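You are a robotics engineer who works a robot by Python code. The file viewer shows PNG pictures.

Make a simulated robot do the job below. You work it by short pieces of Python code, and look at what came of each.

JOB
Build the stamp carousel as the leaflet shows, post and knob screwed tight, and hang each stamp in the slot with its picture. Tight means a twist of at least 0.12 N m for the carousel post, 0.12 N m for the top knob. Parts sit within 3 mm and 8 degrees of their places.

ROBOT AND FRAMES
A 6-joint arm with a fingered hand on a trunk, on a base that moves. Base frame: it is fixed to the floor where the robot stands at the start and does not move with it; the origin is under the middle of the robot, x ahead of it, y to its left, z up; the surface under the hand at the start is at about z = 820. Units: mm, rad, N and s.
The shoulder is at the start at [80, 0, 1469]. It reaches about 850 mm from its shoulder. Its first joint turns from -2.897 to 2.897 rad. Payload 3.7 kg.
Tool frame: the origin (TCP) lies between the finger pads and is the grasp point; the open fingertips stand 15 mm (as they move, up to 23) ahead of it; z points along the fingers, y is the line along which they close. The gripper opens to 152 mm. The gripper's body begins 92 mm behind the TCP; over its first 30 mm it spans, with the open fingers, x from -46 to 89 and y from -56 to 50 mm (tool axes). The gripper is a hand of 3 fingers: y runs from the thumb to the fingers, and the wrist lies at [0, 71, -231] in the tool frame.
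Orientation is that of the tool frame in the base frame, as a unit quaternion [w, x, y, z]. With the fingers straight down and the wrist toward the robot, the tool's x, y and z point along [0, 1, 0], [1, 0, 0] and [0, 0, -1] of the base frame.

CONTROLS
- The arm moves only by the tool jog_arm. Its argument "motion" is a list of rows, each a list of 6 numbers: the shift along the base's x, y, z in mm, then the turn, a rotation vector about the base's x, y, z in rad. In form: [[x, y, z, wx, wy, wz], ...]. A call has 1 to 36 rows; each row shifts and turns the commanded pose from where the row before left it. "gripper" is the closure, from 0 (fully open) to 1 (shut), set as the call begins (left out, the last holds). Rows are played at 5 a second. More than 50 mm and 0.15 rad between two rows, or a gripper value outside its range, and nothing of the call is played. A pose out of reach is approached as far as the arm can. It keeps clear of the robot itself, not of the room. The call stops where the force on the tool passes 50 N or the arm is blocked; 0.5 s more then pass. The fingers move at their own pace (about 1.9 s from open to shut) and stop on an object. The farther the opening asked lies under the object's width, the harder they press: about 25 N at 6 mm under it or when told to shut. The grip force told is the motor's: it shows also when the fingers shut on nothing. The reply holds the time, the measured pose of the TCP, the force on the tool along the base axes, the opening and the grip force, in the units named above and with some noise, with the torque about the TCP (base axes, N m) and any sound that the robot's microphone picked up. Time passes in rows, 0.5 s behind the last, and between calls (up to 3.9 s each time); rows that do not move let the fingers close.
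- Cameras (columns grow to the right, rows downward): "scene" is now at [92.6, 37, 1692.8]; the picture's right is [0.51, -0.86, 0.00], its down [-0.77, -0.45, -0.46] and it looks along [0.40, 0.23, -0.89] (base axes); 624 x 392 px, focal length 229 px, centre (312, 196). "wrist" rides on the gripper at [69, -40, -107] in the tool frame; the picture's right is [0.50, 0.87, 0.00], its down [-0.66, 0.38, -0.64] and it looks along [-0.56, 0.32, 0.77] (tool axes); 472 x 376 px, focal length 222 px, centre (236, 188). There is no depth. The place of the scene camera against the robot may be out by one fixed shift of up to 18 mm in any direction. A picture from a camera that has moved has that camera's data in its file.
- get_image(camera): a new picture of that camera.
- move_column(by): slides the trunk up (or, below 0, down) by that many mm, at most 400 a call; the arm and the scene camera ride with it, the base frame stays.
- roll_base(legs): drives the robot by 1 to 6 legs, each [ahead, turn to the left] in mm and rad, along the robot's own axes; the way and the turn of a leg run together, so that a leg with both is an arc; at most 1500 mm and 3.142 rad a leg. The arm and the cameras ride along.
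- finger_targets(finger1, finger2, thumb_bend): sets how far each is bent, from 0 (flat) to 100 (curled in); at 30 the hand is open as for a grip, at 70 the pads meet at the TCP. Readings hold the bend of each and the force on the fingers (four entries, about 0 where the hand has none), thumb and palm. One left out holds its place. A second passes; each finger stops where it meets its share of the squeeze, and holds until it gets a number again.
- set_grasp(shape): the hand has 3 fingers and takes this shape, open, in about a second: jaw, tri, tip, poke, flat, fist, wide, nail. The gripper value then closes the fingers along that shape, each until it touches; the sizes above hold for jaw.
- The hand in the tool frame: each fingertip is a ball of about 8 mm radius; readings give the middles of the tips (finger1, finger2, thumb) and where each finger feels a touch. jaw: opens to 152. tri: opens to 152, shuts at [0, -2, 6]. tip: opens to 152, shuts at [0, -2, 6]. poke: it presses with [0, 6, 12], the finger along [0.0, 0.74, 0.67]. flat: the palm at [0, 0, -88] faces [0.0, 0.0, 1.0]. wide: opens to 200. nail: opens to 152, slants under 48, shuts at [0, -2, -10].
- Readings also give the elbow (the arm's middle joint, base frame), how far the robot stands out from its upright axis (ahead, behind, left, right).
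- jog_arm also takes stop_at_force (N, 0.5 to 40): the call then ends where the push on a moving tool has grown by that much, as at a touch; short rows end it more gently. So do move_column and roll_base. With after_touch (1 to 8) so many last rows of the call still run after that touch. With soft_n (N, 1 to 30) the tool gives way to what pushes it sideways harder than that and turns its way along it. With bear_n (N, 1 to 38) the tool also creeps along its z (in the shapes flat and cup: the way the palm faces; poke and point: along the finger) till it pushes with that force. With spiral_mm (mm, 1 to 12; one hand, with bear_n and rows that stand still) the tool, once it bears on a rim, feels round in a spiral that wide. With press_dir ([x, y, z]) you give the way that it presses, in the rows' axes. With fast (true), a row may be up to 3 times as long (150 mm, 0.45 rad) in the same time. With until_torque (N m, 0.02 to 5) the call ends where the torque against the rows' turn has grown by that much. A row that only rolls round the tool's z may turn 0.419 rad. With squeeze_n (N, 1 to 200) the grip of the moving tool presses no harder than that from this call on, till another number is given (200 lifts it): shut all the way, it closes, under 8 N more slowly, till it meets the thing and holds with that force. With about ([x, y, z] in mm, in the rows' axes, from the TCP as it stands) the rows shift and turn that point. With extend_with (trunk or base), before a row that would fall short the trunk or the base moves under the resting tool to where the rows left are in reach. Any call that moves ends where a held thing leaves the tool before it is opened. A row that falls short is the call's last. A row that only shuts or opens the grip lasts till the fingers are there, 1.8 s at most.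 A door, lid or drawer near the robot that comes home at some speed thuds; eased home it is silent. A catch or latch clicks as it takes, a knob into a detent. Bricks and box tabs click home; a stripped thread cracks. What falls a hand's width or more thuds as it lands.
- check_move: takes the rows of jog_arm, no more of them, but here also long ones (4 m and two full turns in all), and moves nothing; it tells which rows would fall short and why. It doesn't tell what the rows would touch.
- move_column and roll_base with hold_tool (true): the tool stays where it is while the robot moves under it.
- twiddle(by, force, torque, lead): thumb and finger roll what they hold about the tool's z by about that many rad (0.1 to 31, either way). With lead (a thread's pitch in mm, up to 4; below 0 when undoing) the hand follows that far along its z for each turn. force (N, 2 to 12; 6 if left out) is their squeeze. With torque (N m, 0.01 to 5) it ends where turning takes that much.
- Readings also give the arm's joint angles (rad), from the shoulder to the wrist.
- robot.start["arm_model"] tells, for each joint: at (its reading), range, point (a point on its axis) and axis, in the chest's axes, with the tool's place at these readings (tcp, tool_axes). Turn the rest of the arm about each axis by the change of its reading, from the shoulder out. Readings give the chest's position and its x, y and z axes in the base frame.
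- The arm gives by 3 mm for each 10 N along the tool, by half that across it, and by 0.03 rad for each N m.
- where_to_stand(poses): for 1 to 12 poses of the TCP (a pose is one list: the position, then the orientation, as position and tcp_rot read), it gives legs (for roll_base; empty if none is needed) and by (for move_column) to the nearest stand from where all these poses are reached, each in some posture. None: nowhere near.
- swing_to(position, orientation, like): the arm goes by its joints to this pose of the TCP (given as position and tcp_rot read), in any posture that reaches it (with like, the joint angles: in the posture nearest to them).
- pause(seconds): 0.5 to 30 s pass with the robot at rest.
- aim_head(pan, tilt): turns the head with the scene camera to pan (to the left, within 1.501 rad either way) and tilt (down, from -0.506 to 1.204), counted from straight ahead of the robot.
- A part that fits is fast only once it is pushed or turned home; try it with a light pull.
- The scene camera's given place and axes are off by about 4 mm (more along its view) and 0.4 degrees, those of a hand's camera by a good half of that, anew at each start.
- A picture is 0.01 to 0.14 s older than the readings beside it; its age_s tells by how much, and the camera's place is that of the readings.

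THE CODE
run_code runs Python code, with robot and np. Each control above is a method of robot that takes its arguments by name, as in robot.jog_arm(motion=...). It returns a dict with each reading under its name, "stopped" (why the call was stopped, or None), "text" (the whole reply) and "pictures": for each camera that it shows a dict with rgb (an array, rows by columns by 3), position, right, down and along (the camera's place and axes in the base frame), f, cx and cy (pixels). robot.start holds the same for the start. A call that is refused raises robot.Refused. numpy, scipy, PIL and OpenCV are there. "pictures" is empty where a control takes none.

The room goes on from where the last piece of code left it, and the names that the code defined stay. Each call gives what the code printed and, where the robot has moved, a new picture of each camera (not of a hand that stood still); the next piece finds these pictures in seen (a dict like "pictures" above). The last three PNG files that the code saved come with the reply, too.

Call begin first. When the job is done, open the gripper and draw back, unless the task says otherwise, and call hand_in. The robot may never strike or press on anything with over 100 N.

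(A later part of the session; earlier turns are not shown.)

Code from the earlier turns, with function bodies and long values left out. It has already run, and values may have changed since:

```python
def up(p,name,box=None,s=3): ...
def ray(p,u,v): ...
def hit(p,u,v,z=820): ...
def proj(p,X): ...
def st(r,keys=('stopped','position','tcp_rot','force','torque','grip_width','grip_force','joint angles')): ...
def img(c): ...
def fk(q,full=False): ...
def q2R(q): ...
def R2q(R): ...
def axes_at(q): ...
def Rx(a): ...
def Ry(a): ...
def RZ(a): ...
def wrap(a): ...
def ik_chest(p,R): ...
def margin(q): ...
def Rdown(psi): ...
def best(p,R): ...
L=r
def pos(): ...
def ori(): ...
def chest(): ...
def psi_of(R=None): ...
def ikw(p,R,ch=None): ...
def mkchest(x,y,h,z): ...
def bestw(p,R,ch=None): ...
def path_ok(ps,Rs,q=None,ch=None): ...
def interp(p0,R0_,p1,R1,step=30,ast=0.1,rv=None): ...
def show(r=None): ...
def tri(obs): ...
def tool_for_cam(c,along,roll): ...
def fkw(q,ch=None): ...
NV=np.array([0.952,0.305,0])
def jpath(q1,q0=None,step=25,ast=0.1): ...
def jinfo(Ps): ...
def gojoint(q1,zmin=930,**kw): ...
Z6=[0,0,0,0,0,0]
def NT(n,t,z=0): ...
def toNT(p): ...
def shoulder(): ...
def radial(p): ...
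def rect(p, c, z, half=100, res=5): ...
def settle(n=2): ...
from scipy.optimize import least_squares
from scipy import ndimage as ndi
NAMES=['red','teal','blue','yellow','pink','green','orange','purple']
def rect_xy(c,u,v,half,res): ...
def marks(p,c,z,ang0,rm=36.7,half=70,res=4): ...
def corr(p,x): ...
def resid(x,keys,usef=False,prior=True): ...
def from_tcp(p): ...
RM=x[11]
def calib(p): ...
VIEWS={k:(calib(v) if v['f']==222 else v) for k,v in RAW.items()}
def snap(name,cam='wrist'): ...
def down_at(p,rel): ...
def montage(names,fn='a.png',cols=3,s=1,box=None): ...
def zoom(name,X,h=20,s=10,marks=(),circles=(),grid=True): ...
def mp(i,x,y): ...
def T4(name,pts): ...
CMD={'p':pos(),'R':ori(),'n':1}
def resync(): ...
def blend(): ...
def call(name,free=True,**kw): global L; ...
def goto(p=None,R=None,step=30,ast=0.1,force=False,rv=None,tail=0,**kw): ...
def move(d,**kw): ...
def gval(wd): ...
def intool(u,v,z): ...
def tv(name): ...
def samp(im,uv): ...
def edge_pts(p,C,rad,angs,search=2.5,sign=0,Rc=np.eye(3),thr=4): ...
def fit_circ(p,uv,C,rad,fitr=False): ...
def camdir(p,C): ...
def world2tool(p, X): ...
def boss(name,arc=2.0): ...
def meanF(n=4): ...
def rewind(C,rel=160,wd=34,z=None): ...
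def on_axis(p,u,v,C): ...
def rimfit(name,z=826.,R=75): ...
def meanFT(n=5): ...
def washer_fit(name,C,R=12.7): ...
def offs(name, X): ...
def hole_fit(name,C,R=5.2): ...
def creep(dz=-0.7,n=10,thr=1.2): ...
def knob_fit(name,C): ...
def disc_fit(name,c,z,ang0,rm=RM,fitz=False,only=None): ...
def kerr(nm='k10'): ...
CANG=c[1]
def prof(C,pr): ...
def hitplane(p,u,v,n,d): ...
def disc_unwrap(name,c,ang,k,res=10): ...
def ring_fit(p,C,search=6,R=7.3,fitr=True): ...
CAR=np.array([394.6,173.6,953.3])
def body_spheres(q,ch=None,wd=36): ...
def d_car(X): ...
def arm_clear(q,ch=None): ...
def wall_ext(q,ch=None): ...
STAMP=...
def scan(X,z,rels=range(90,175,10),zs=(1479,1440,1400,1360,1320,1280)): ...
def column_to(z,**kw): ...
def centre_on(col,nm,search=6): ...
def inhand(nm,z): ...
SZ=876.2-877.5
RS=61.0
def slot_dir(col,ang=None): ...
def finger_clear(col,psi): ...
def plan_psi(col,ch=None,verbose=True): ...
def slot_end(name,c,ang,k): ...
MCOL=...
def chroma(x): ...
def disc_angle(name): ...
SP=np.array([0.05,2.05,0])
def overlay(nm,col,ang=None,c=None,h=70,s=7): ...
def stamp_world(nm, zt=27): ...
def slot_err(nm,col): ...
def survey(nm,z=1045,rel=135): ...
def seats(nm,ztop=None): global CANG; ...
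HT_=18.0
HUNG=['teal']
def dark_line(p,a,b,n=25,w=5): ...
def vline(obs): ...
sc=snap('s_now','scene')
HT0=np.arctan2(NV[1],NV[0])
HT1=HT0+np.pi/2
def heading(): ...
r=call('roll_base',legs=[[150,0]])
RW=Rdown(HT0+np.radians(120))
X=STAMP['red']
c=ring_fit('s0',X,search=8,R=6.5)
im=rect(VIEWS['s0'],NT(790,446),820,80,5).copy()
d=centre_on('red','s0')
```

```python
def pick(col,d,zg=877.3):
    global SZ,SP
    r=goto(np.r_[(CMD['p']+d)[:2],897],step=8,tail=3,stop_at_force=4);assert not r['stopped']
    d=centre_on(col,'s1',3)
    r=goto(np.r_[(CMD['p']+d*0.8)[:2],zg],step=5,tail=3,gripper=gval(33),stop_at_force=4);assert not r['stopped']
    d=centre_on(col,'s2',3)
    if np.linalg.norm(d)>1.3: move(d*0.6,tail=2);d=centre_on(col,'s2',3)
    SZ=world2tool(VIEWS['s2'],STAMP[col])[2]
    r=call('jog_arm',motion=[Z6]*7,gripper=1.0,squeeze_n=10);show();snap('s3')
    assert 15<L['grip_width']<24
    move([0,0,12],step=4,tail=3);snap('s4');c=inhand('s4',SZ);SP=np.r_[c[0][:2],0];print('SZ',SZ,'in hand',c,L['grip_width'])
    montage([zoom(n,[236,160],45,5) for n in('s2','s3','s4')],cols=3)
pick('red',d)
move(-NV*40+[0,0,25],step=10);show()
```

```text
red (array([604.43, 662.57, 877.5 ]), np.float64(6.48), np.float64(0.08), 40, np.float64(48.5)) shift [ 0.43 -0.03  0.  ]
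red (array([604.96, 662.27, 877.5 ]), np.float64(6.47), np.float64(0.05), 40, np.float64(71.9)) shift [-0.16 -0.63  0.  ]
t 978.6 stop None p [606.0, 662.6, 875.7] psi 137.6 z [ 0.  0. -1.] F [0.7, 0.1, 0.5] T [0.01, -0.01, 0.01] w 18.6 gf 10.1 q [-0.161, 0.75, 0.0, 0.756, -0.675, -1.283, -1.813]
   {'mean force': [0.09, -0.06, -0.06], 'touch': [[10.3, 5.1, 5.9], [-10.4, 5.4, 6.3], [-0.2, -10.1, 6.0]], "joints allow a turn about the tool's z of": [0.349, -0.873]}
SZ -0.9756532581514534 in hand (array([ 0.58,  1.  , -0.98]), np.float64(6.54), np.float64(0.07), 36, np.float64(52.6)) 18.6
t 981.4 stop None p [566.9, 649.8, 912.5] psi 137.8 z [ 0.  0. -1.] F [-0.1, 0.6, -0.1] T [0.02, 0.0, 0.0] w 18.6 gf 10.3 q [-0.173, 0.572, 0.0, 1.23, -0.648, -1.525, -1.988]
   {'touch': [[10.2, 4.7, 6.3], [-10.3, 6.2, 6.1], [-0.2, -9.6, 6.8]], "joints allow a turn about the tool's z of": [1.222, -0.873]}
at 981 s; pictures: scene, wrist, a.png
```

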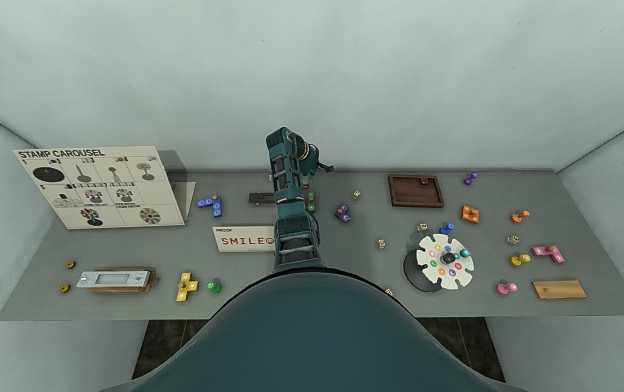

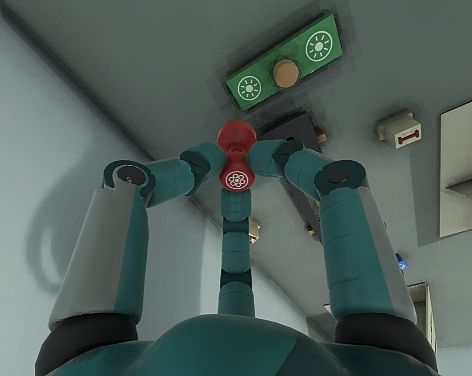

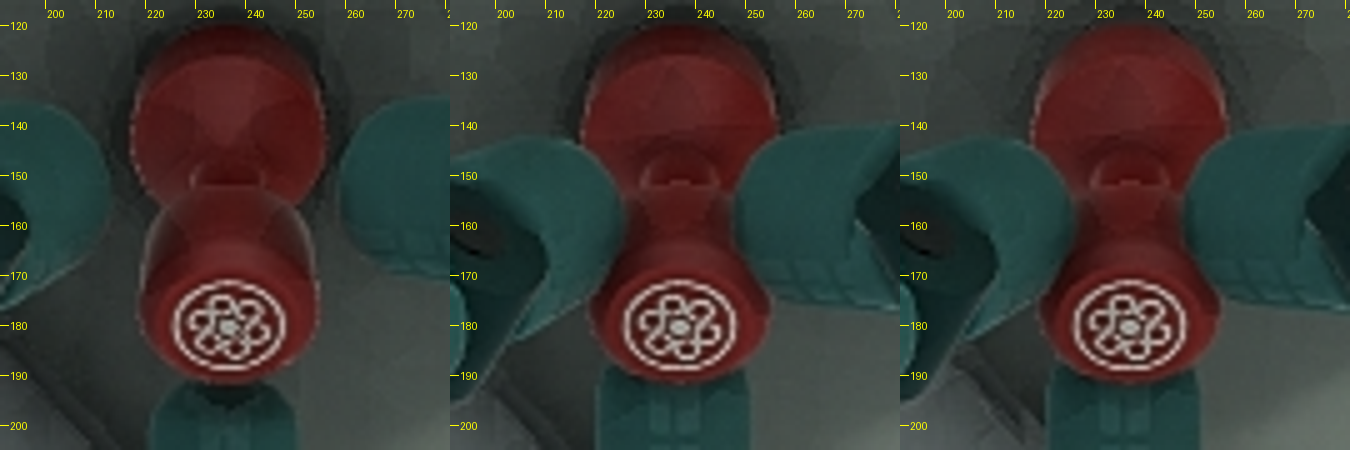

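```python
goto(np.r_[CMD['p'][:2],975],step=15);column_to(1479);show()
print('here');pl=plan_psi('red');print(pl)
for n_,t_,h in((0,430,HT0),(0,200,HT1),(0,0,HT1),(0,-150,HT1),(0,-300,HT1),(0,-230,HT0),(150,-230,HT0)):
    c=NT(n_,t_);print(n_,t_,round(h,2));plan_psi('red',mkchest(c[0],c[1],h,1479))
```

```text
t 984.5 stop None p [567.7, 650.0, 1067.7] psi 137.8 z [ 0. -0. -1.] F [0.8, 0.8, -0.8] T [0.0, -0.02, 0.01] w 18.5 gf 10.0 q [-0.173, 0.614, 0.0, 1.393, -0.653, -1.689, -2.114]
   {'touch': [[9.7, 5.3, 6.6], [-9.8, 6.0, 6.2], [0.5, -9.9, 6.0]]}
here
90:0.09/7 95:0.13/4 100:0.18/3 105:0.22/1 110:0.26/-1 115:0.31/-2 120:0.35/-2 125:0.39/-2 130:0.43/-1 135:0.46/-0 140:0.48/1 145:0.40/3 150:0.32/5 155:0.23/7 160:0.14/9 165:0.06/11
(np.float64(7.15486250295711), 155, np.float64(1.8145300821433707), np.float64(0.23097250059142205), np.float64(6.731584212885508))
0 430 0.31
105:0.31/-2 110:0.45/-2 115:0.49/-1 120:0.53/-1 125:0.56/1 130:0.60/3 135:0.63/5 140:0.55/7 145:0.46/9 150:0.36/11 155:0.27/9 160:0.17/7 165:0.08/6
0 200 1.88
80:0.06/-1 85:0.10/-2 90:0.14/-2 95:0.18/-2 100:0.22/-1 105:0.26/0 110:0.30/2 115:0.34/4 120:0.38/6 125:0.41/8 130:0.45/10 135:0.48/9 140:0.47/8 145:0.38/6 150:0.30/5 155:0.21/4 160:0.13/4
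0 0 1.88
105:0.09/10 110:0.13/10 115:0.17/8 120:0.21/7 125:0.25/5 130:0.28/4 135:0.32/4 140:0.35/5 145:0.32/6 150:0.25/7 155:0.17/6 160:0.09/4
0 -150 1.88
105:0.05/5 110:0.10/4 115:0.14/4 120:0.18/5 125:0.22/6 130:0.25/8 135:0.29/5 140:0.32/3 145:0.33/2 150:0.26/0 155:0.18/-1 160:0.10/-2
0 -300 1.88
105:0.09/6 110:0.13/8 115:0.17/6 120:0.21/4 125:0.25/2 130:0.29/0 135:0.32/-1 140:0.35/-2 145:0.37/-2 150:0.29/-2 155:0.21/-1 160:0.13/-0 165:0.05/1
0 -230 0.31
115:0.09/3 120:0.13/1 125:0.17/-0 130:0.20/-1 135:0.24/-2 140:0.27/-2 145:0.30/-2 150:0.28/-1 155:0.21/0 160:0.13/2 165:0.05/4
150 -230 0.31
125:0.06/-2 130:0.08/-1 135:0.07/-0 140:0.05/1
at 985 s; pictures: scene, wrist
```

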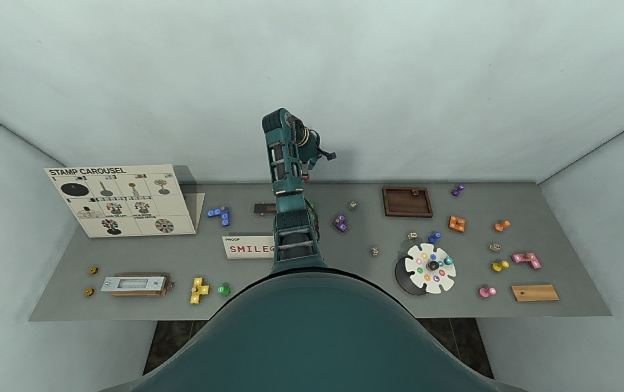

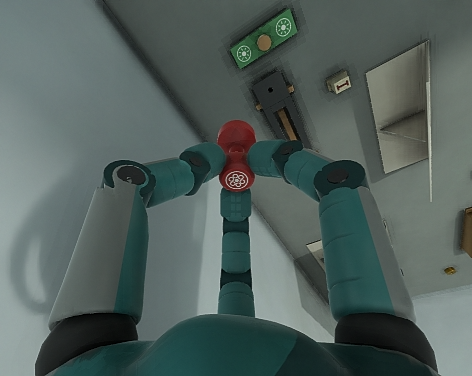

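```python
def disc_edges(name,ang,c=None,iters=2):
    p=VIEWS[name];c=CAR.copy() if c is None else c.copy();s=np.arange(-3.2,3.21,0.1)
    t=np.linspace(0,2*np.pi,28,endpoint=False);M=[]
    for k in range(8):
        a=k*np.pi/4
        for tt in t: n=np.array([np.cos(tt),np.sin(tt)]);M.append((RM*np.array([np.cos(a),np.sin(a)])+9.9*n,n,k))
        for tt in a+np.radians(np.linspace(11,34,8)): n=np.array([np.cos(tt),np.sin(tt)]);M.append((79.3*n,-n,-1))
        er=np.array([np.cos(a),np.sin(a)]);et=np.array([-er[1],er[0]])
        if NAMES[k] not in HUNG:
            for r_ in(62,65,68,71):
                for sg in(1,-1): M.append((er*r_+et*6*sg,et*sg,-1))
    Pm=np.array([m[0] for m in M]);Nm=np.array([m[1] for m in M]);K=np.array([m[2] for m in M])
    for it in range(iters):
        Rm=RZ(ang)[:2,:2];Pw=Pm@Rm.T+c[:2];Nw=Nm@Rm.T
        Q=Pw[:,None]+s[None,:,None]*Nw[:,None];Q=np.concatenate([Q,np.full(Q.shape[:2]+(1,),c[2])],-1)
        uv=proj(p,Q);v=ndi.gaussian_filter1d(samp(p['rgb'],uv),3,axis=1,mode='nearest')
        g=np.gradient(v.min(2),axis=1)*10;g[:,:10]=0;g[:,-10:]=0;i=g.argmax(1);ar=np.arange(len(M))
        wh=v[ar,np.minimum(i+12,len(s)-1)];dk=v[ar,np.maximum(i-8,0)]
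        ok=(g[ar,i]>12)&(np.linalg.norm(chroma(wh),axis=1)<0.13)&(wh.mean(1)>75)&(uv.min((1,2))>1)&(uv[...,0].max(1)<470)&(uv[...,1].max(1)<374)
        cd=chroma(dk);nn=np.linalg.norm(cd,axis=1);mc=chroma(MCOL[np.maximum(K,0)]);mc/=np.linalg.norm(mc,axis=1,keepdims=True)
        ok&=np.where(K>=0,((cd*mc).sum(1)/(nn+1e-6)>0.8)&(nn>0.15),nn<0.13)
        X=Q[ar,i][ok][:,:2];P_=Pm[ok];N_=Nm[ok]
        def res(x):
            Rr=RZ(x[2])[:2,:2];return np.r_[((X-P_@Rr.T-x[:2])*(N_@Rr.T)).sum(1),(x[:2]-CAR[:2])*0.15]
        f=least_squares(res,[c[0],c[1],ang],loss='cauchy',f_scale=0.4);c[:2]=f.x[:2];ang=f.x[2]
    return c,ang,int(ok.sum()),round(float(np.median(np.abs(f.fun))),2)
HUNG=[]
for nm in('i0','i1','i2','i3','i4','i5','v0'):
    c,a,n,res=disc_edges(nm,CANG);print(nm,c-CAR,round(np.degrees(a),1),n,res)
HUNG=['teal']
def slot_err(nm,col):
    global CANG
    c,a,n,res=disc_edges(nm,CANG)
    if n<25 or res>0.5 or np.linalg.norm(c-CAR)>4: raise Exception(f'disc fit poor {c-CAR} {a} {n} {res}')
    CANG=a;e=slot_dir(col,a);et=np.array([-e[1],e[0],0]);X=stamp_world(nm)-c
    print(nm,'edges',n,'res %.2f'%res,'centre off',(c-CAR)[:2],'ang %.1f'%np.degrees(a),'stamp r %.1f side %.1f z %.1f'%(X@e,X@et,X[2]))
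    return X@e,X@et,e,et
def polar_to(p,R,z=None,n=None,**kw):
    sh=shoulder();a0=radial(CMD['p']);a1=a0+wrap(radial(p)-a0);r0=np.hypot(*(CMD['p']-sh)[:2]);r1=np.hypot(*(p-sh)[:2])
    rel0=(psi_of(CMD['R'])-a0)%(2*np.pi);rel1=(psi_of(R)-a1)%(2*np.pi);z0=CMD['p'][2]
    n=max(1,int(np.ceil(abs(a1-a0)/0.45)))
    for i in range(1,n+1):
        s=i/n;a=a0+(a1-a0)*s;rr=r0+(r1-r0)*s
        r=goto(np.r_[sh[:2]+rr*np.array([np.cos(a),np.sin(a)]),z0+(p[2]-z0)*s],Rdown(a+rel0+(rel1-rel0)*s),**kw);assert not r['stopped']
def approach(col,psi):
    R=Rdown(psi);e=slot_dir(col)
    polar_to(np.r_[(CAR+e*108-R@SP)[:2],1064],R,step=25);settle();snap('i0');print(disc_angle('i0'),CANG)
    r=goto(np.r_[CMD['p'][:2],980+SZ],step=12,tail=3,stop_at_force=4);show();snap('i1');print(disc_angle('i1'))
    montage([overlay('i1',col,h=110,s=5)],cols=1)
    return slot_err('i1',col)
C=CAR+slot_dir('red')*RS
r_,s_,e,et=approach('red',radial(C)+np.radians(158))
```

```text
i0 [-0.7  -0.72  0.  ] -101.4 110 0.24
i1 [-0.25  1.4   0.  ] -101.6 153 0.23
i2 [-0.75  2.09  0.  ] -101.4 153 0.2
i3 [-0.24  1.37  0.  ] -101.6 129 0.21
i4 [0.21 1.28 0.  ] -101.5 127 0.25
i5 [-1.99  1.71  0.  ] -101.6 121 0.57
v0 [0.11 0.95 0.  ] -101.1 328 0.17
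(np.float64(-1.7802358370342164), np.float64(1.36)) -1.766045628798204
t 997.3 stop None p [374.5, 64.9, 979.4] psi 106.9 z [ 0.    0.01 -1.  ] F [0.3, 0.5, 0.5] T [0.01, -0.03, 0.02] w 18.7 gf 10.3 q [1.227, 0.424, 0.0, 1.396, -0.237, -1.169, -2.77]
   {'mean force': [-0.03, 0.1, -0.11], 'touch': [[9.9, 4.6, 5.5], [-9.2, 5.4, 6.4], [-0.5, -10.3, 5.8]], "joints allow a turn about the tool's z of": [1.745, -0.175]}
(np.float64(-1.7627825445142724), np.float64(2.73))
i1 edges 158 res 0.24 centre off [0.32 0.91] ang -101.3 stamp r 111.3 side 0.0 z -0.9
at 997 s; pictures: scene, wrist, a.png
```

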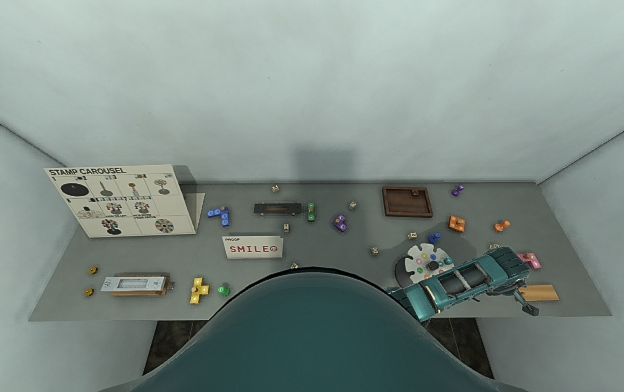

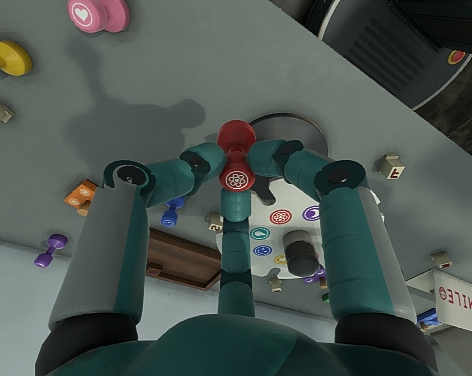

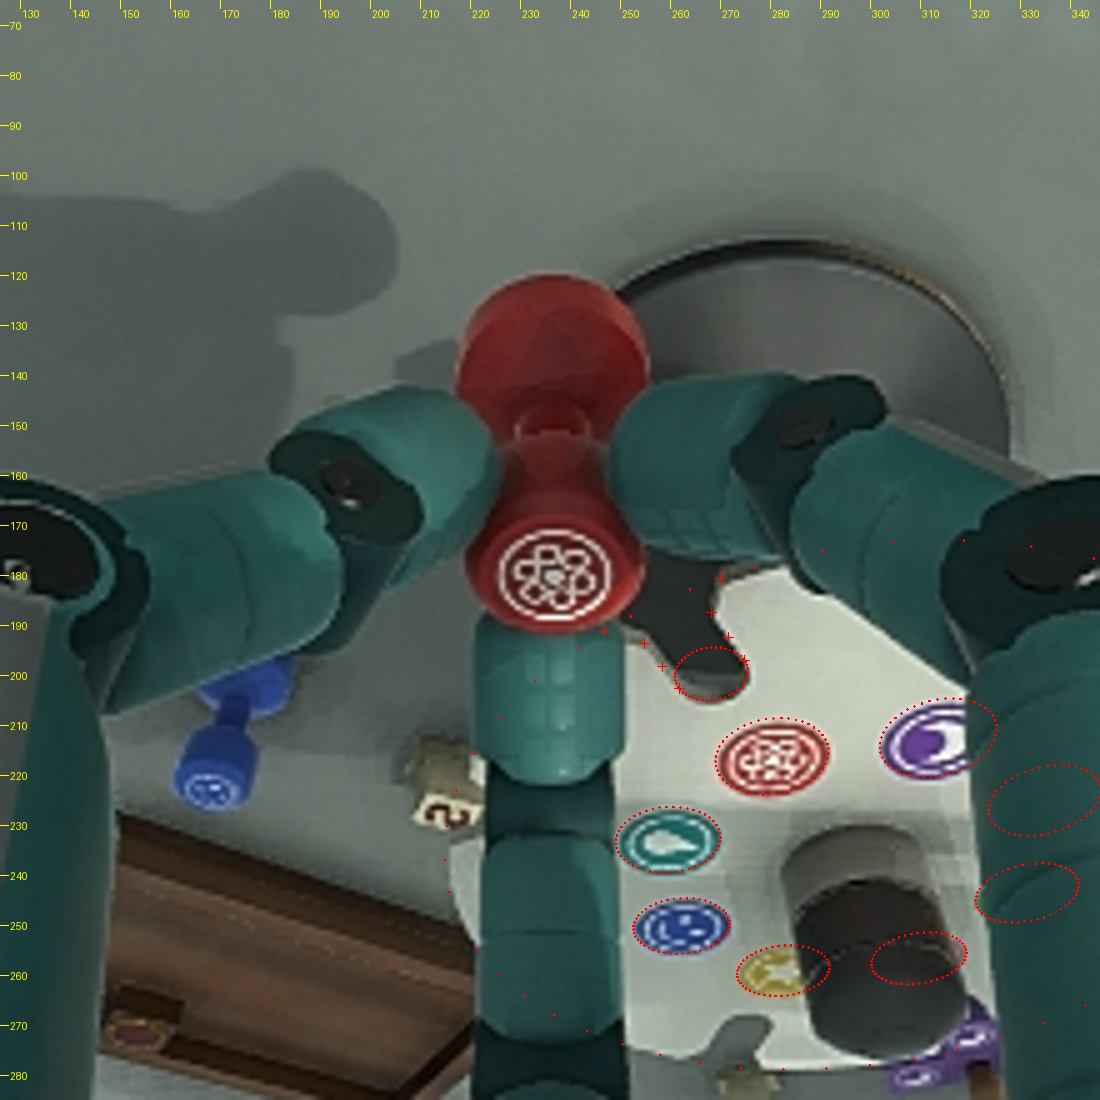

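```python
def insert(col,r_,s_,e,et):
    r=move(-e*(r_-86)-et*s_,step=5,tail=2,stop_at_force=2.5);assert not r['stopped']
    snap('i2');r_,s_,e,et=slot_err('i2',col)
    r=move(-e*(r_-67)-et*s_*0.7,step=2.5,tail=2,stop_at_force=2.5);assert not r['stopped']
    snap('i3');r_,s_,e,et=slot_err('i3',col)
    r=move(-e*(r_-60.9)-et*s_*0.5,step=1,tail=3,stop_at_force=2.0);show()
    snap('i4');r_,s_,e,et=slot_err('i4',col)
    if r_>61.9 and not r['stopped']:
        move(-e*(r_-61.2),step=0.6,tail=3,stop_at_force=2.0);snap('i4');r_,s_,e,et=slot_err('i4',col)
    assert 59<r_<62.6
    z0=CMD['p'][2]
    r=call('jog_arm',motion=[[0,0,-0.7,0,0,0]]*18,stop_at_force=1.8);show();print('lowered',z0-CMD['p'][2],meanF());snap('i5')
    montage([overlay('i4',col),overlay('i5',col)],cols=2,s=0.7)
def release(col):
    move([0,0,0.6])
    call('jog_arm',motion=[Z6]*3,gripper=gval(32));show();snap('i6')
    r=move([0,0,45],step=7,tail=1,stop_at_force=3);assert not r['stopped']
    HUNG.append(col)
    survey('v0');c=seats('v0')
    montage([rect(VIEWS['v0'],CAR,CAR[2]+HT_,90,4)],'b.png',cols=1)
insert('red',r_,s_,e,et)
```

```text
i2 edges 152 res 0.17 centre off [1.05 1.39] ang -101.2 stamp r 87.8 side -0.9 z -0.4
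i3 edges 128 res 0.20 centre off [0.53 1.78] ang -100.9 stamp r 65.2 side -0.4 z -0.1
t 1004.2 stop None p [383.8, 114.0, 978.9] psi 106.9 z [ 0.    0.01 -1.  ] F [-0.2, 0.0, -0.4] T [0.01, 0.0, -0.05] w 18.7 gf 10.3 q [1.133, 0.328, 0.0, 1.548, -0.29, -1.246, -2.691]
   {'mean force': [-0.07, -0.33, -0.31], 'touch': [[9.2, 4.4, 6.1], [-10.4, 5.4, 6.3], [0.0, -9.8, 6.1]], "joints allow a turn about the tool's z of": [1.745, -0.175]}
i4 edges 122 res 0.17 centre off [0.29 1.58] ang -101.3 stamp r 61.5 side -0.1 z -1.0
t 1008.1 stop stopped in row 17: the force on the tool changed by as much as was asked; the commanded pose now lies on the row's line, as far along as the tool got p [383.8, 113.4, 969.9] psi 106.9 z [ 0.    0.01 -1.  ] F [0.4, -0.8, 1.4] T [0.01, 0.01, 0.06] w 19.5 gf 10.2 q [1.133, 0.323, 0.0, 1.517, -0.293, -1.213, -2.681]
   {'touch': [[9.7, 5.6, 4.8], [-9.9, 5.3, 5.4], [-0.6, -10.9, 5.9]], "joints allow a turn about the tool's z of": [1.92, -0.175], 'stopped in row 17': "the force on the tool changed by as much as was asked; the commanded pose now lies on the row's line, as far along as the tool got"}
lowered 9.52133242546131 [ 0.06 -1.24  0.54]
at 1009 s; pictures: scene, wrist, a.png
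```

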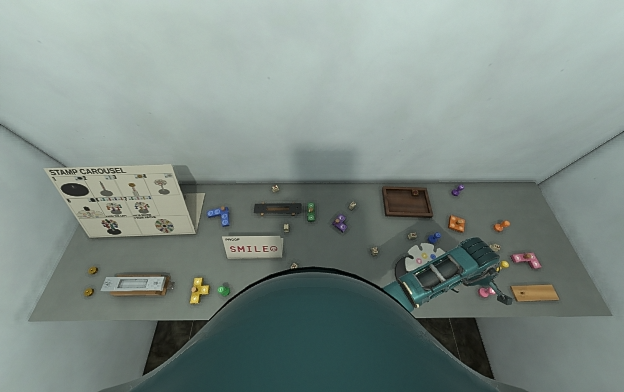

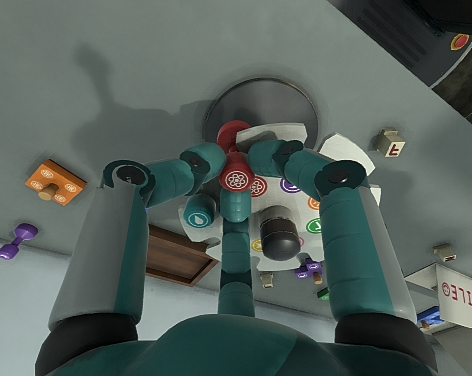

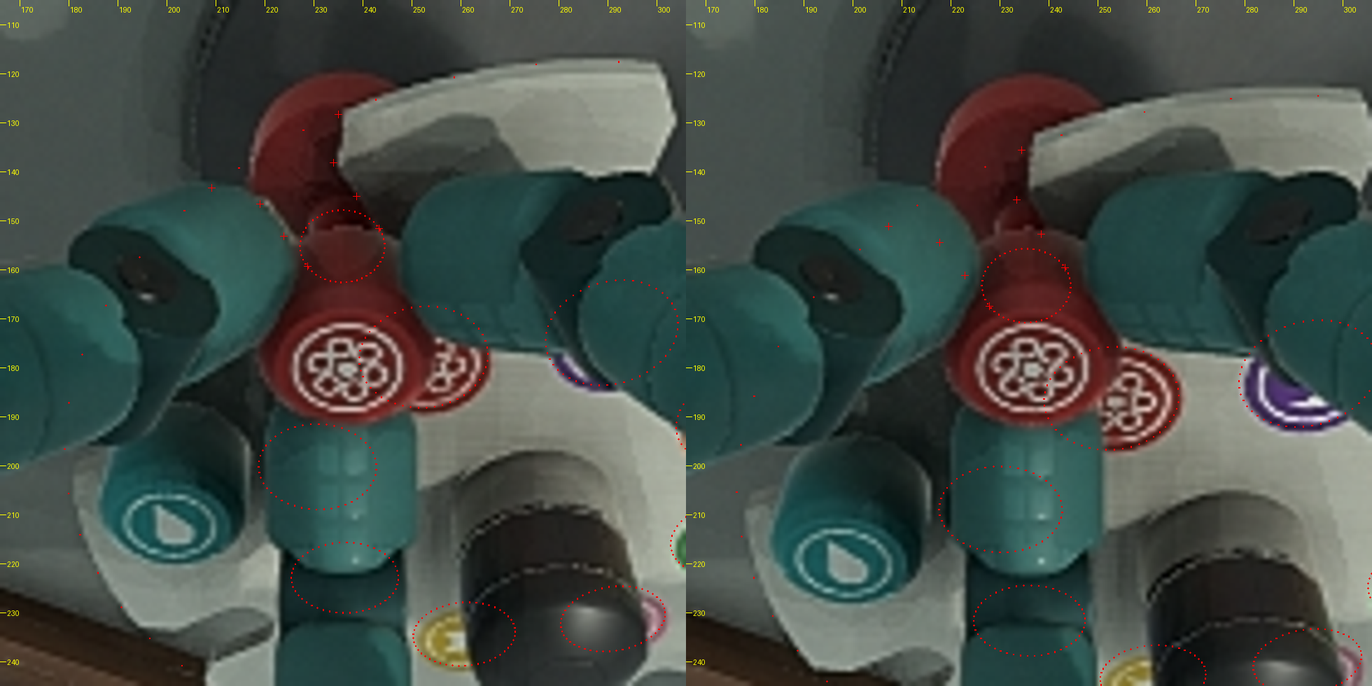

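```python
move([0,0,0.8]);release('red')
```

```text
t 1012.4 stop None p [383.6, 116.2, 971.3] psi 106.9 z [ 0.    0.01 -1.  ] F [0.5, 0.1, -0.6] T [0.02, -0.02, 0.0] w 31.4 gf 0.0 q [1.134, 0.323, 0.0, 1.522, -0.293, -1.216, -2.683]
   {'mean force': [-0.02, 0.02, 0.13], "joints allow a turn about the tool's z of": [1.745, -0.175]}
disc [393.96 174.38 954.19] ang -101.8 7 0.21
   teal r 60.2 side -1.9 (np.float64(6.4), np.float64(0.11), 40, np.float64(121.9))
   red r 60.5 side 0.2 (np.float64(6.49), np.float64(0.05), 40, np.float64(80.5))
at 1017 s; pictures: scene, wrist, b.png
```

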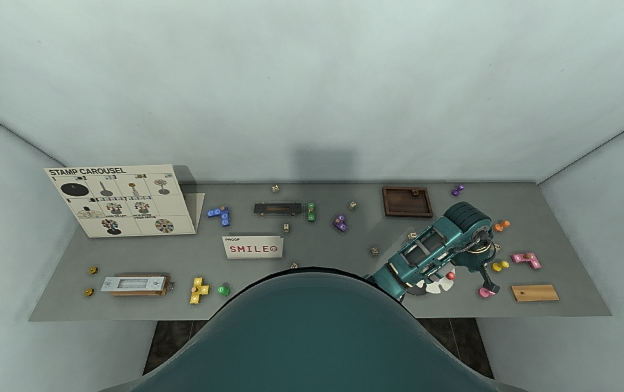

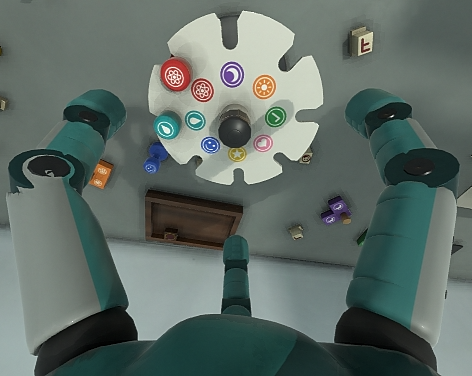

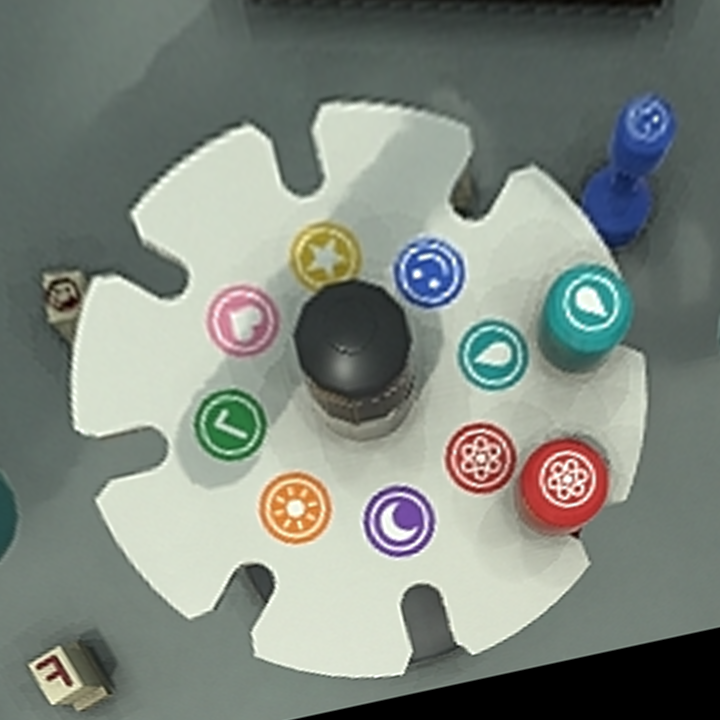

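```python
X,e_=tri([(VIEWS['r0'],151.8,266.3),(VIEWS['r3'],267.7,305.1)]);print('purple',toNT(X),toNT(hit(VIEWS['r0'],151.8,266.3,877.5)),toNT(hit(VIEWS['r3'],267.7,305.1,877.5)))
call('jog_arm',motion=[Z6],gripper=gval(36))
p=NT(660,430,1055);polar_to(p,down_at(p,135))
def base_nt(): return toNT(chest()[0])
def turn_to(h):
    r=call('roll_base',legs=[[0,float(wrap(h-heading()))]],hold_tool=True)
    if abs(wrap(h-heading()))>0.06: raise Exception('turn short '+r['text'][-100:])
call('roll_base',legs=[[-150,0]]);turn_to(HT1);print(base_nt(),heading())
call('roll_base',legs=[[float(-215-base_nt()[1]),0]]);print(base_nt(),heading())
turn_to(HT0);show();print(base_nt(),heading())
```

```text
purple [ 775.99 -219.53  876.34] [ 774.01 -219.16  877.5 ] [ 773.11 -221.51  877.5 ]
[  -2.87  428.78 1478.1 ] 1.8970371115752998
[   8.76 -216.74 1477.5 ] 1.9017180345538365
t 1056.7 stop None p [556.4, -32.6, 1054.9] psi 154.5 z [-0.01 -0.   -1.  ] F [0.8, -0.7, 0.0] T [0.01, -0.02, -0.03] w 37.6 gf 0.1 q [-0.157, 0.349, 0.0, 1.817, -0.538, -1.681, -2.421]
[  10.2  -214.89 1478.1 ] 0.31435077800797157
at 1057 s; pictures: scene, wrist
```

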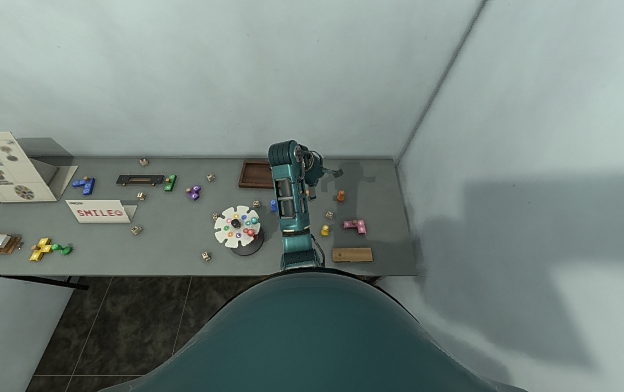

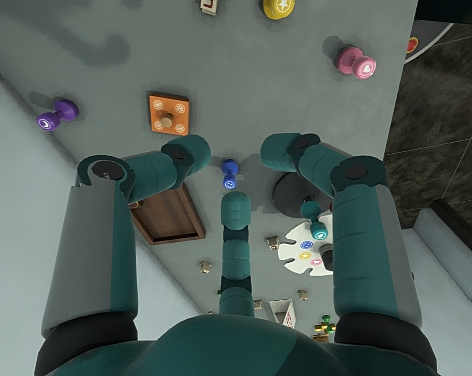

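```python
print('leg foot',toNT(hit(VIEWS['s_d0'],1095/2.5,765/2.5,0)),toNT(hit(sc,812/2,603/2,0)))
snap('s0');c=ring_fit('s0',NT(775,-219.5,877.5),search=8,R=6.5);print(c,toNT(c[0]))
foot=toNT(hit(sc,812/2,603/2,0))
dist=np.hypot(foot[0]-150,foot[1]+215);print(dist)
assert dist>305
STAMP['purple']=c[0] if c[4]>15 else NT(775,-219.5,877.5)
r=call('roll_base',legs=[[140,0]]);show();print(toNT(shoulder()))
X=STAMP['purple'];goto(np.r_[(X-NV*40)[:2],1030],RW)
q,m=bestw(np.r_[X[:2],876],RW,(np.r_[chest()[0][:2],1385],chest()[1]));print(q,m,arm_clear(q,(np.r_[chest()[0][:2],1385],chest()[1])))
column_to(1385)
goto(np.r_[X[:2],930],RW,step=4,tail=3,stop_at_force=2.5);show()
d=centre_on('purple','s0')
montage([zoom('s0',STAMP['purple'],40,10,[STAMP['purple']])],cols=1)
```

```text
leg foot [ 345.71 -570.46    0.  ] [ 357.97 -563.68   -0.  ]
(array([808.41,  30.34, 877.5 ]), np.float64(6.55), np.float64(0.13), 37, np.float64(30.0)) [ 778.86 -217.68  877.5 ]
405.9873363678386
t 1058.6 stop None p [691.9, 13.4, 1053.6] psi 154.6 z [-0.01 -0.   -1.  ] F [0.3, 0.5, -0.2] T [0.01, -0.01, 0.0] w 37.6 gf 0.0 q [-0.157, 0.349, 0.0, 1.817, -0.538, -1.681, -2.421]
[ 232.54 -212.89 1477.06]
[-0.11  0.75  0.    0.76 -0.67 -1.26 -1.85] 0.7246215904759388 174.55119126795987
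t 1064.2 stop None p [809.1, 29.1, 929.2] psi 137.6 z [ 0.    0.01 -1.  ] F [0.4, -0.1, -0.1] T [0.02, -0.03, -0.01] w 37.6 gf 0.0 q [-0.098, 0.723, 0.0, 1.014, -0.63, -1.438, -1.997]
   {'mean force': [0.22, -0.03, -0.28], "joints allow a turn about the tool's z of": [0.698, -0.873]}
purple (array([809.44,  29.24, 877.5 ]), np.float64(6.45), np.float64(0.09), 40, np.float64(137.3)) shift [ 0.96 -0.72  0.  ]
at 1064 s; pictures: scene, wrist, a.png
```

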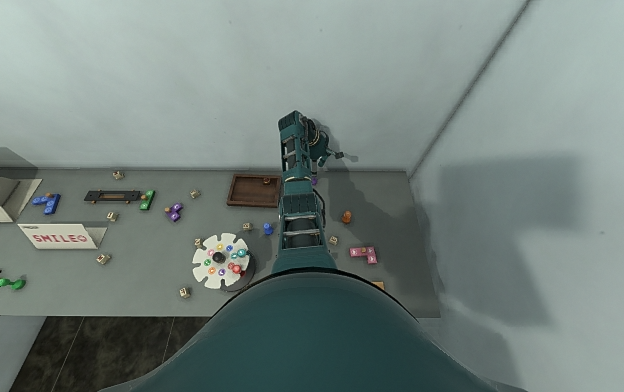

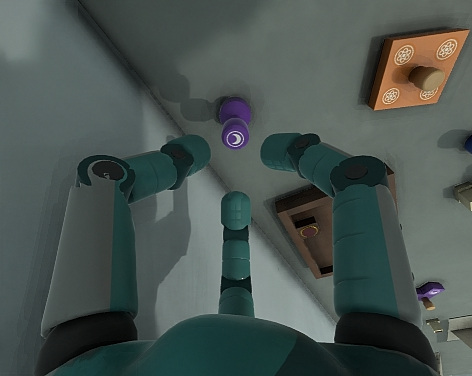

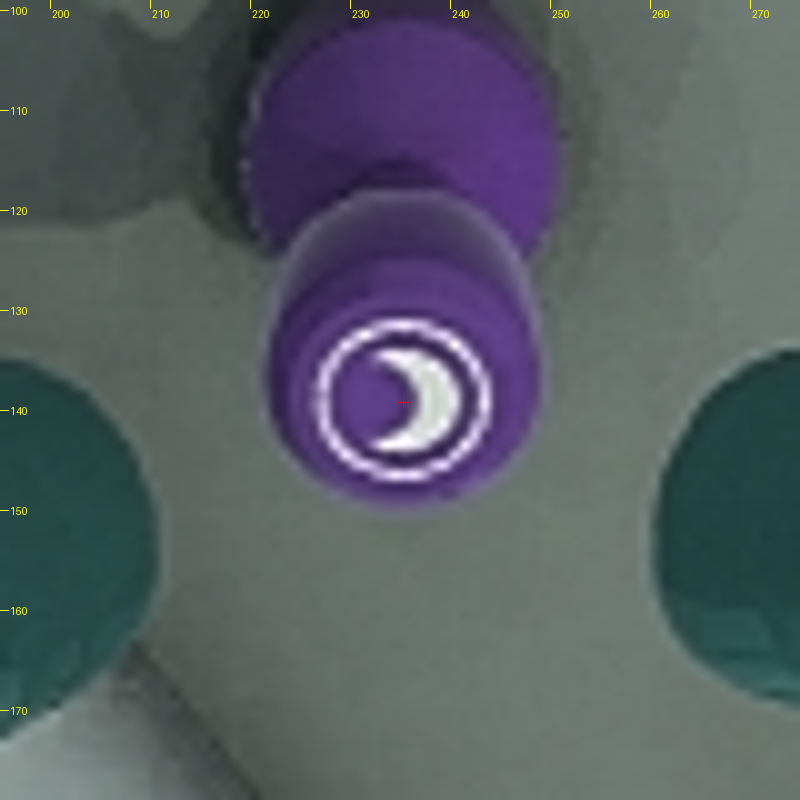

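```python
pick('purple',d)
move([0,0,25]-NV*10,step=10);move(-NV*40+[0,0,60],step=15);column_to(1479);show()
print('here');pl=plan_psi('purple');print(pl)
for n_,t_,h in((0,-215,HT0),(-70,-215,HT0),(0,-215,HT1),(0,-215,HT0-0.8)):
    c=NT(n_,t_);print(n_,t_,round(h,2));plan_psi('purple',mkchest(c[0],c[1],h,1479))
```

```text
purple (array([808.17,  29.32, 877.5 ]), np.float64(6.44), np.float64(0.08), 40, np.float64(140.5)) shift [-0.1  -1.05  0.  ]
purple (array([808.32,  28.89, 877.5 ]), np.float64(6.4), np.float64(0.08), 40, np.float64(153.5)) shift [-0.52 -0.25  0.  ]
t 1070.3 stop None p [810.2, 28.9, 877.9] psi 137.6 z [ 0.    0.01 -1.  ] F [0.3, -0.7, 0.0] T [-0.01, -0.01, 0.0] w 18.5 gf 10.2 q [-0.098, 0.747, 0.0, 0.768, -0.66, -1.26, -1.862]
   {'mean force': [0.0, 0.12, 0.14], 'touch': [[9.3, 6.0, 6.5], [-9.8, 6.3, 7.0], [0.4, -10.6, 5.6]], "joints allow a turn about the tool's z of": [0.349, -0.873]}
SZ 0.2224278760994025 in hand (array([0.44, 0.82, 0.22]), np.float64(6.53), np.float64(0.08), 40, np.float64(184.3)) 18.5
t 1075.7 stop None p [762.6, 14.1, 1065.7] psi 137.6 z [ 0.    0.01 -1.  ] F [0.3, -0.3, 0.4] T [-0.02, 0.0, -0.01] w 18.5 gf 10.6 q [-0.11, 0.585, 0.0, 1.447, -0.632, -1.684, -2.162]
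   {'touch': [[9.3, 5.3, 6.2], [-9.9, 6.1, 5.8], [-0.9, -9.9, 4.8]]}
here
135:0.08/4 140:0.12/5 145:0.10/6 150:0.09/7 155:0.08/7 160:0.07/5 165:0.06/3
(np.float64(6.453062423415666), 150, np.float64(3.978025413087961), np.float64(0.09061248468313332), np.float64(6.978607643077968))
0 -215 0.31
120:0.06/7 125:0.10/9 130:0.15/11 135:0.18/9 140:0.22/7 145:0.25/6 150:0.29/5 155:0.30/4 160:0.21/5 165:0.13/6
-70 -215 0.31
110:0.05/0 115:0.10/2 120:0.14/4 125:0.18/6 130:0.22/8 135:0.25/11 140:0.29/9 145:0.32/7 150:0.35/6 155:0.29/5 160:0.22/4 165:0.13/4
0 -215 1.88
115:0.06/-1 120:0.11/0 125:0.15/2 130:0.18/4 135:0.22/6 140:0.26/8 145:0.29/11 150:0.32/9 155:0.27/8 160:0.20/6 165:0.12/5
0 -215 -0.49
110:0.05/4 115:0.09/6 120:0.14/8 125:0.18/11 130:0.21/9 135:0.25/8 140:0.29/6 145:0.32/5 150:0.35/4 155:0.31/4 160:0.22/5 165:0.13/7
at 1076 s; pictures: scene, wrist, a.png
```

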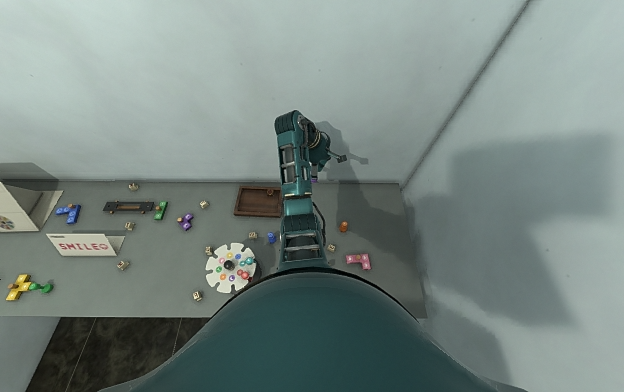

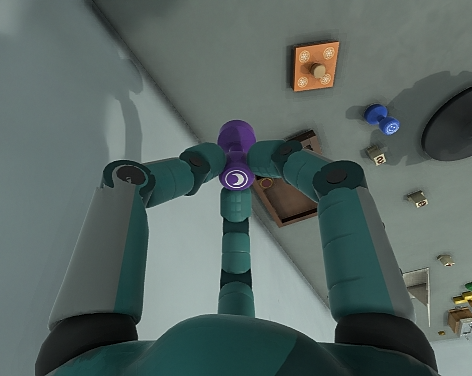

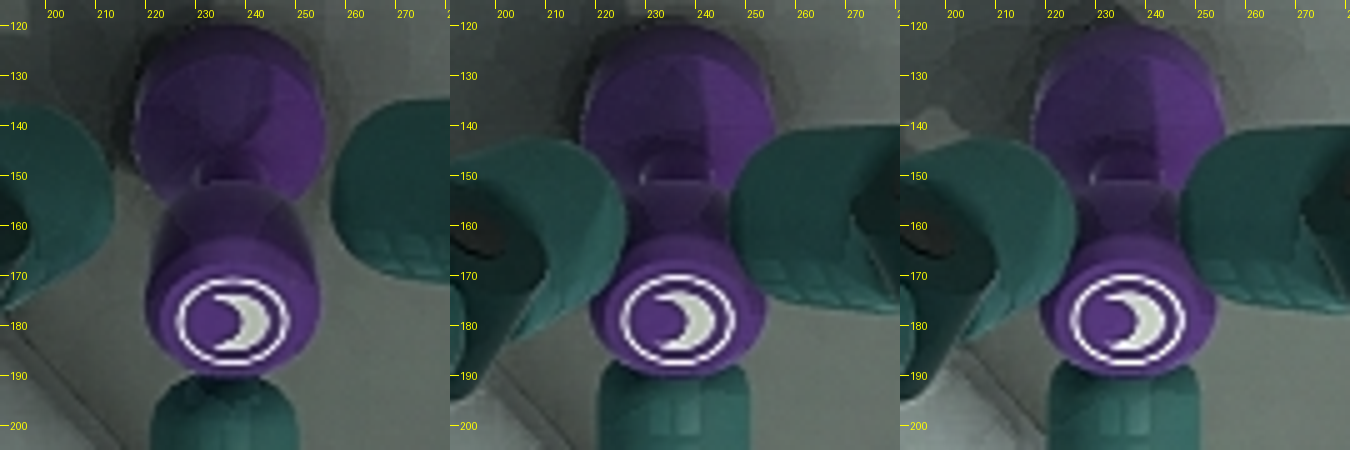

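```python
call('roll_base',legs=[[-150,0]]);show();print(base_nt())
pl=plan_psi('purple');print(pl)
C=CAR+slot_dir('purple')*RS
r_,s_,e,et=approach('purple',radial(C)+np.radians(136))
```

```text
t 1077.7 stop None p [620.7, -32.1, 1068.2] psi 137.8 z [ 0.  0. -1.] F [-0.6, -0.1, -0.8] T [0.0, 0.0, 0.02] w 18.5 gf 10.3 q [-0.11, 0.586, 0.0, 1.447, -0.632, -1.684, -2.164]
   {'touch': [[8.6, 6.2, 6.3], [-10.0, 6.2, 5.5], [-1.0, -9.8, 6.5]]}
[   0.66 -215.51 1478.6 ]
120:0.06/7 125:0.10/9 130:0.14/11 135:0.18/9 140:0.22/7 145:0.25/6 150:0.28/5 155:0.30/4 160:0.21/5 165:0.13/6
(np.float64(7.093811393549733), 140, np.float64(3.4535482891418625), np.float64(0.21876227870994658), np.float64(7.127294951850466))
(np.float64(-1.8151424220741026), np.float64(3.9)) -1.777476332843839
t 1087.4 stop None p [305.6, 114.7, 979.9] psi -165.9 z [-0.  0. -1.] F [-0.5, 0.2, 0.5] T [-0.01, 0.02, 0.0] w 18.6 gf 9.8 q [-0.925, 0.012, 0.0, 1.974, -0.567, -1.562, -2.264]
   {'mean force': [-0.09, 0.1, -0.25], 'touch': [[9.2, 6.0, 5.8], [-10.1, 6.6, 6.0], [0.2, -10.6, 5.3]], "joints allow a turn about the tool's z of": [0.698, -0.698]}
(np.float64(-1.7453292519943293), np.float64(2.69))
i1 edges 153 res 0.29 centre off [0.89 1.16] ang -101.8 stamp r 109.8 side 0.9 z -0.9
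at 1087 s; pictures: scene, wrist, a.png
```

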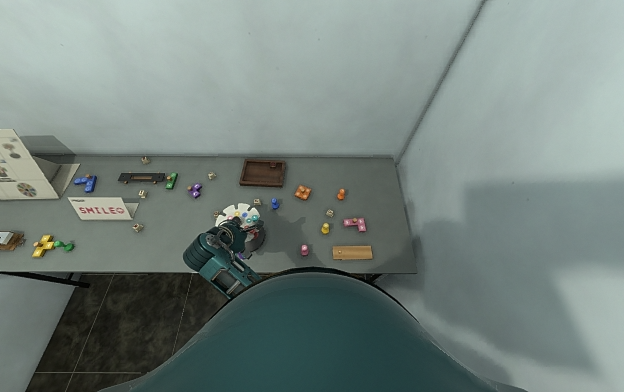

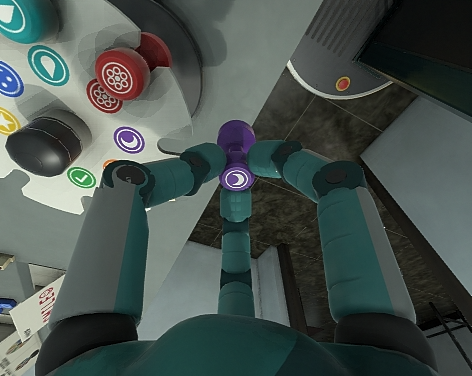

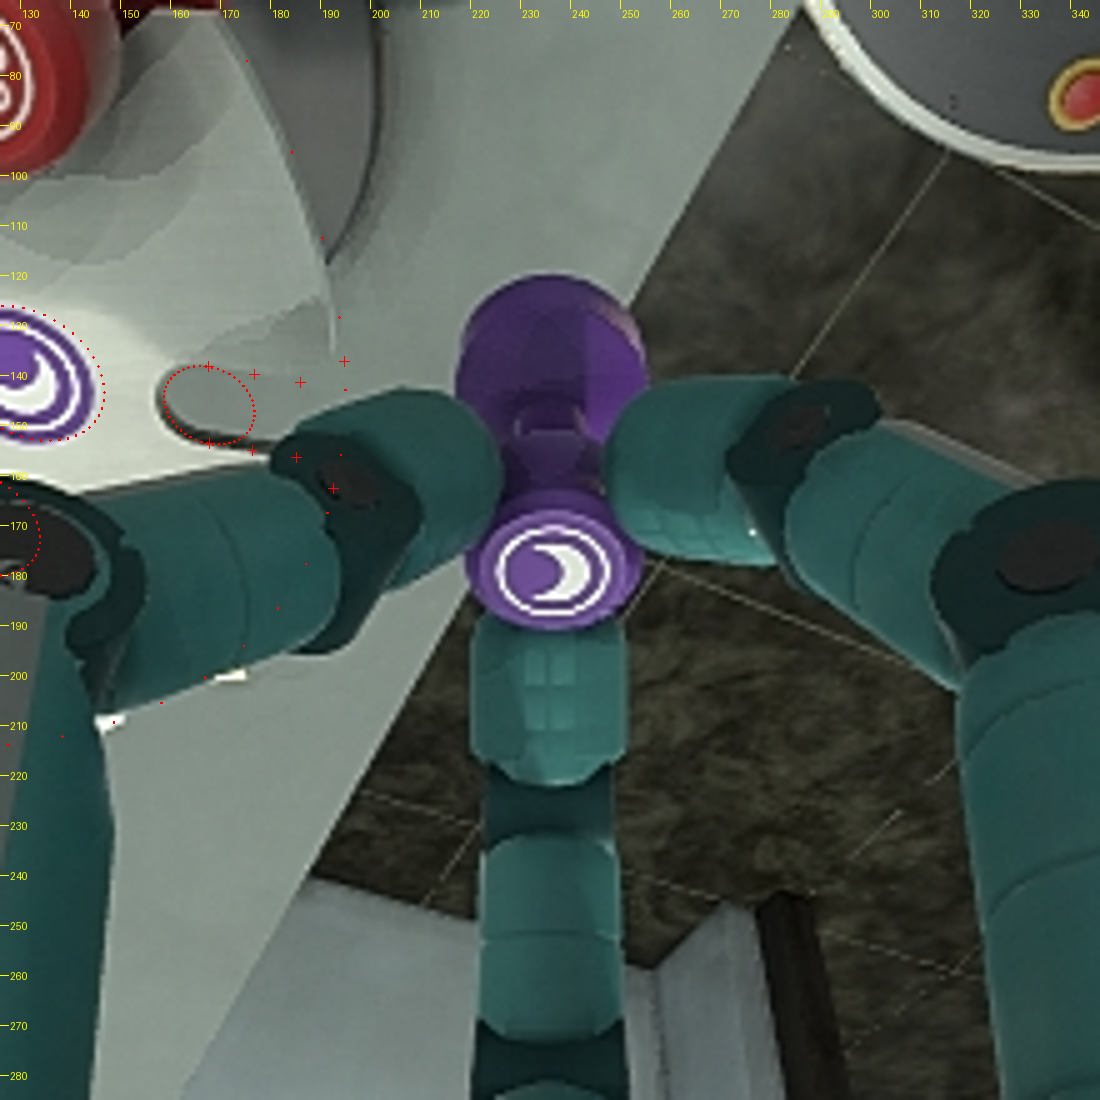

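```python
insert('purple',r_,s_,e,et)
```

```text
i2 edges 142 res 0.28 centre off [0.31 1.45] ang -101.7 stamp r 86.1 side 1.2 z 0.3
i3 edges 153 res 0.41 centre off [0.54 0.77] ang -102.3 stamp r 67.5 side 0.5 z -0.5
t 1094.3 stop None p [344.4, 141.7, 981.4] psi -165.9 z [-0.  0. -1.] F [-0.1, -0.1, -0.7] T [0.03, -0.03, 0.0] w 18.8 gf 10.1 q [-0.84, 0.127, 0.0, 1.834, -0.532, -1.497, -2.32]
   {'mean force': [-0.15, -0.08, -0.29], 'touch': [[10.5, 5.8, 6.0], [-9.8, 6.1, 6.3], [0.4, -10.4, 5.3]], "joints allow a turn about the tool's z of": [0.873, -0.524]}
i4 edges 140 res 0.40 centre off [-0.1   0.79] ang -103.0 stamp r 60.4 side 0.9 z 0.2
t 1098.1 stop stopped in row 16: the force on the tool changed by as much as was asked; the commanded pose now lies on the row's line, as far along as the tool got p [344.1, 144.0, 970.4] psi -165.9 z [-0.  0. -1.] F [0.3, -0.4, 1.2] T [0.01, -0.05, 0.01] w 19.8 gf 10.2 q [-0.84, 0.122, 0.0, 1.806, -0.534, -1.47, -2.3]
   {'touch': [[10.4, 6.7, 5.9], [-9.6, 5.6, 5.9], [-0.1, -10.5, 4.7]], "joints allow a turn about the tool's z of": [0.873, -0.524], 'stopped in row 16': "the force on the tool changed by as much as was asked; the commanded pose now lies on the row's line, as far along as the tool got"}
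lowered 9.952612304422246 [-0.04 -0.35  0.92]
at 1100 s; pictures: scene, wrist, a.png
```

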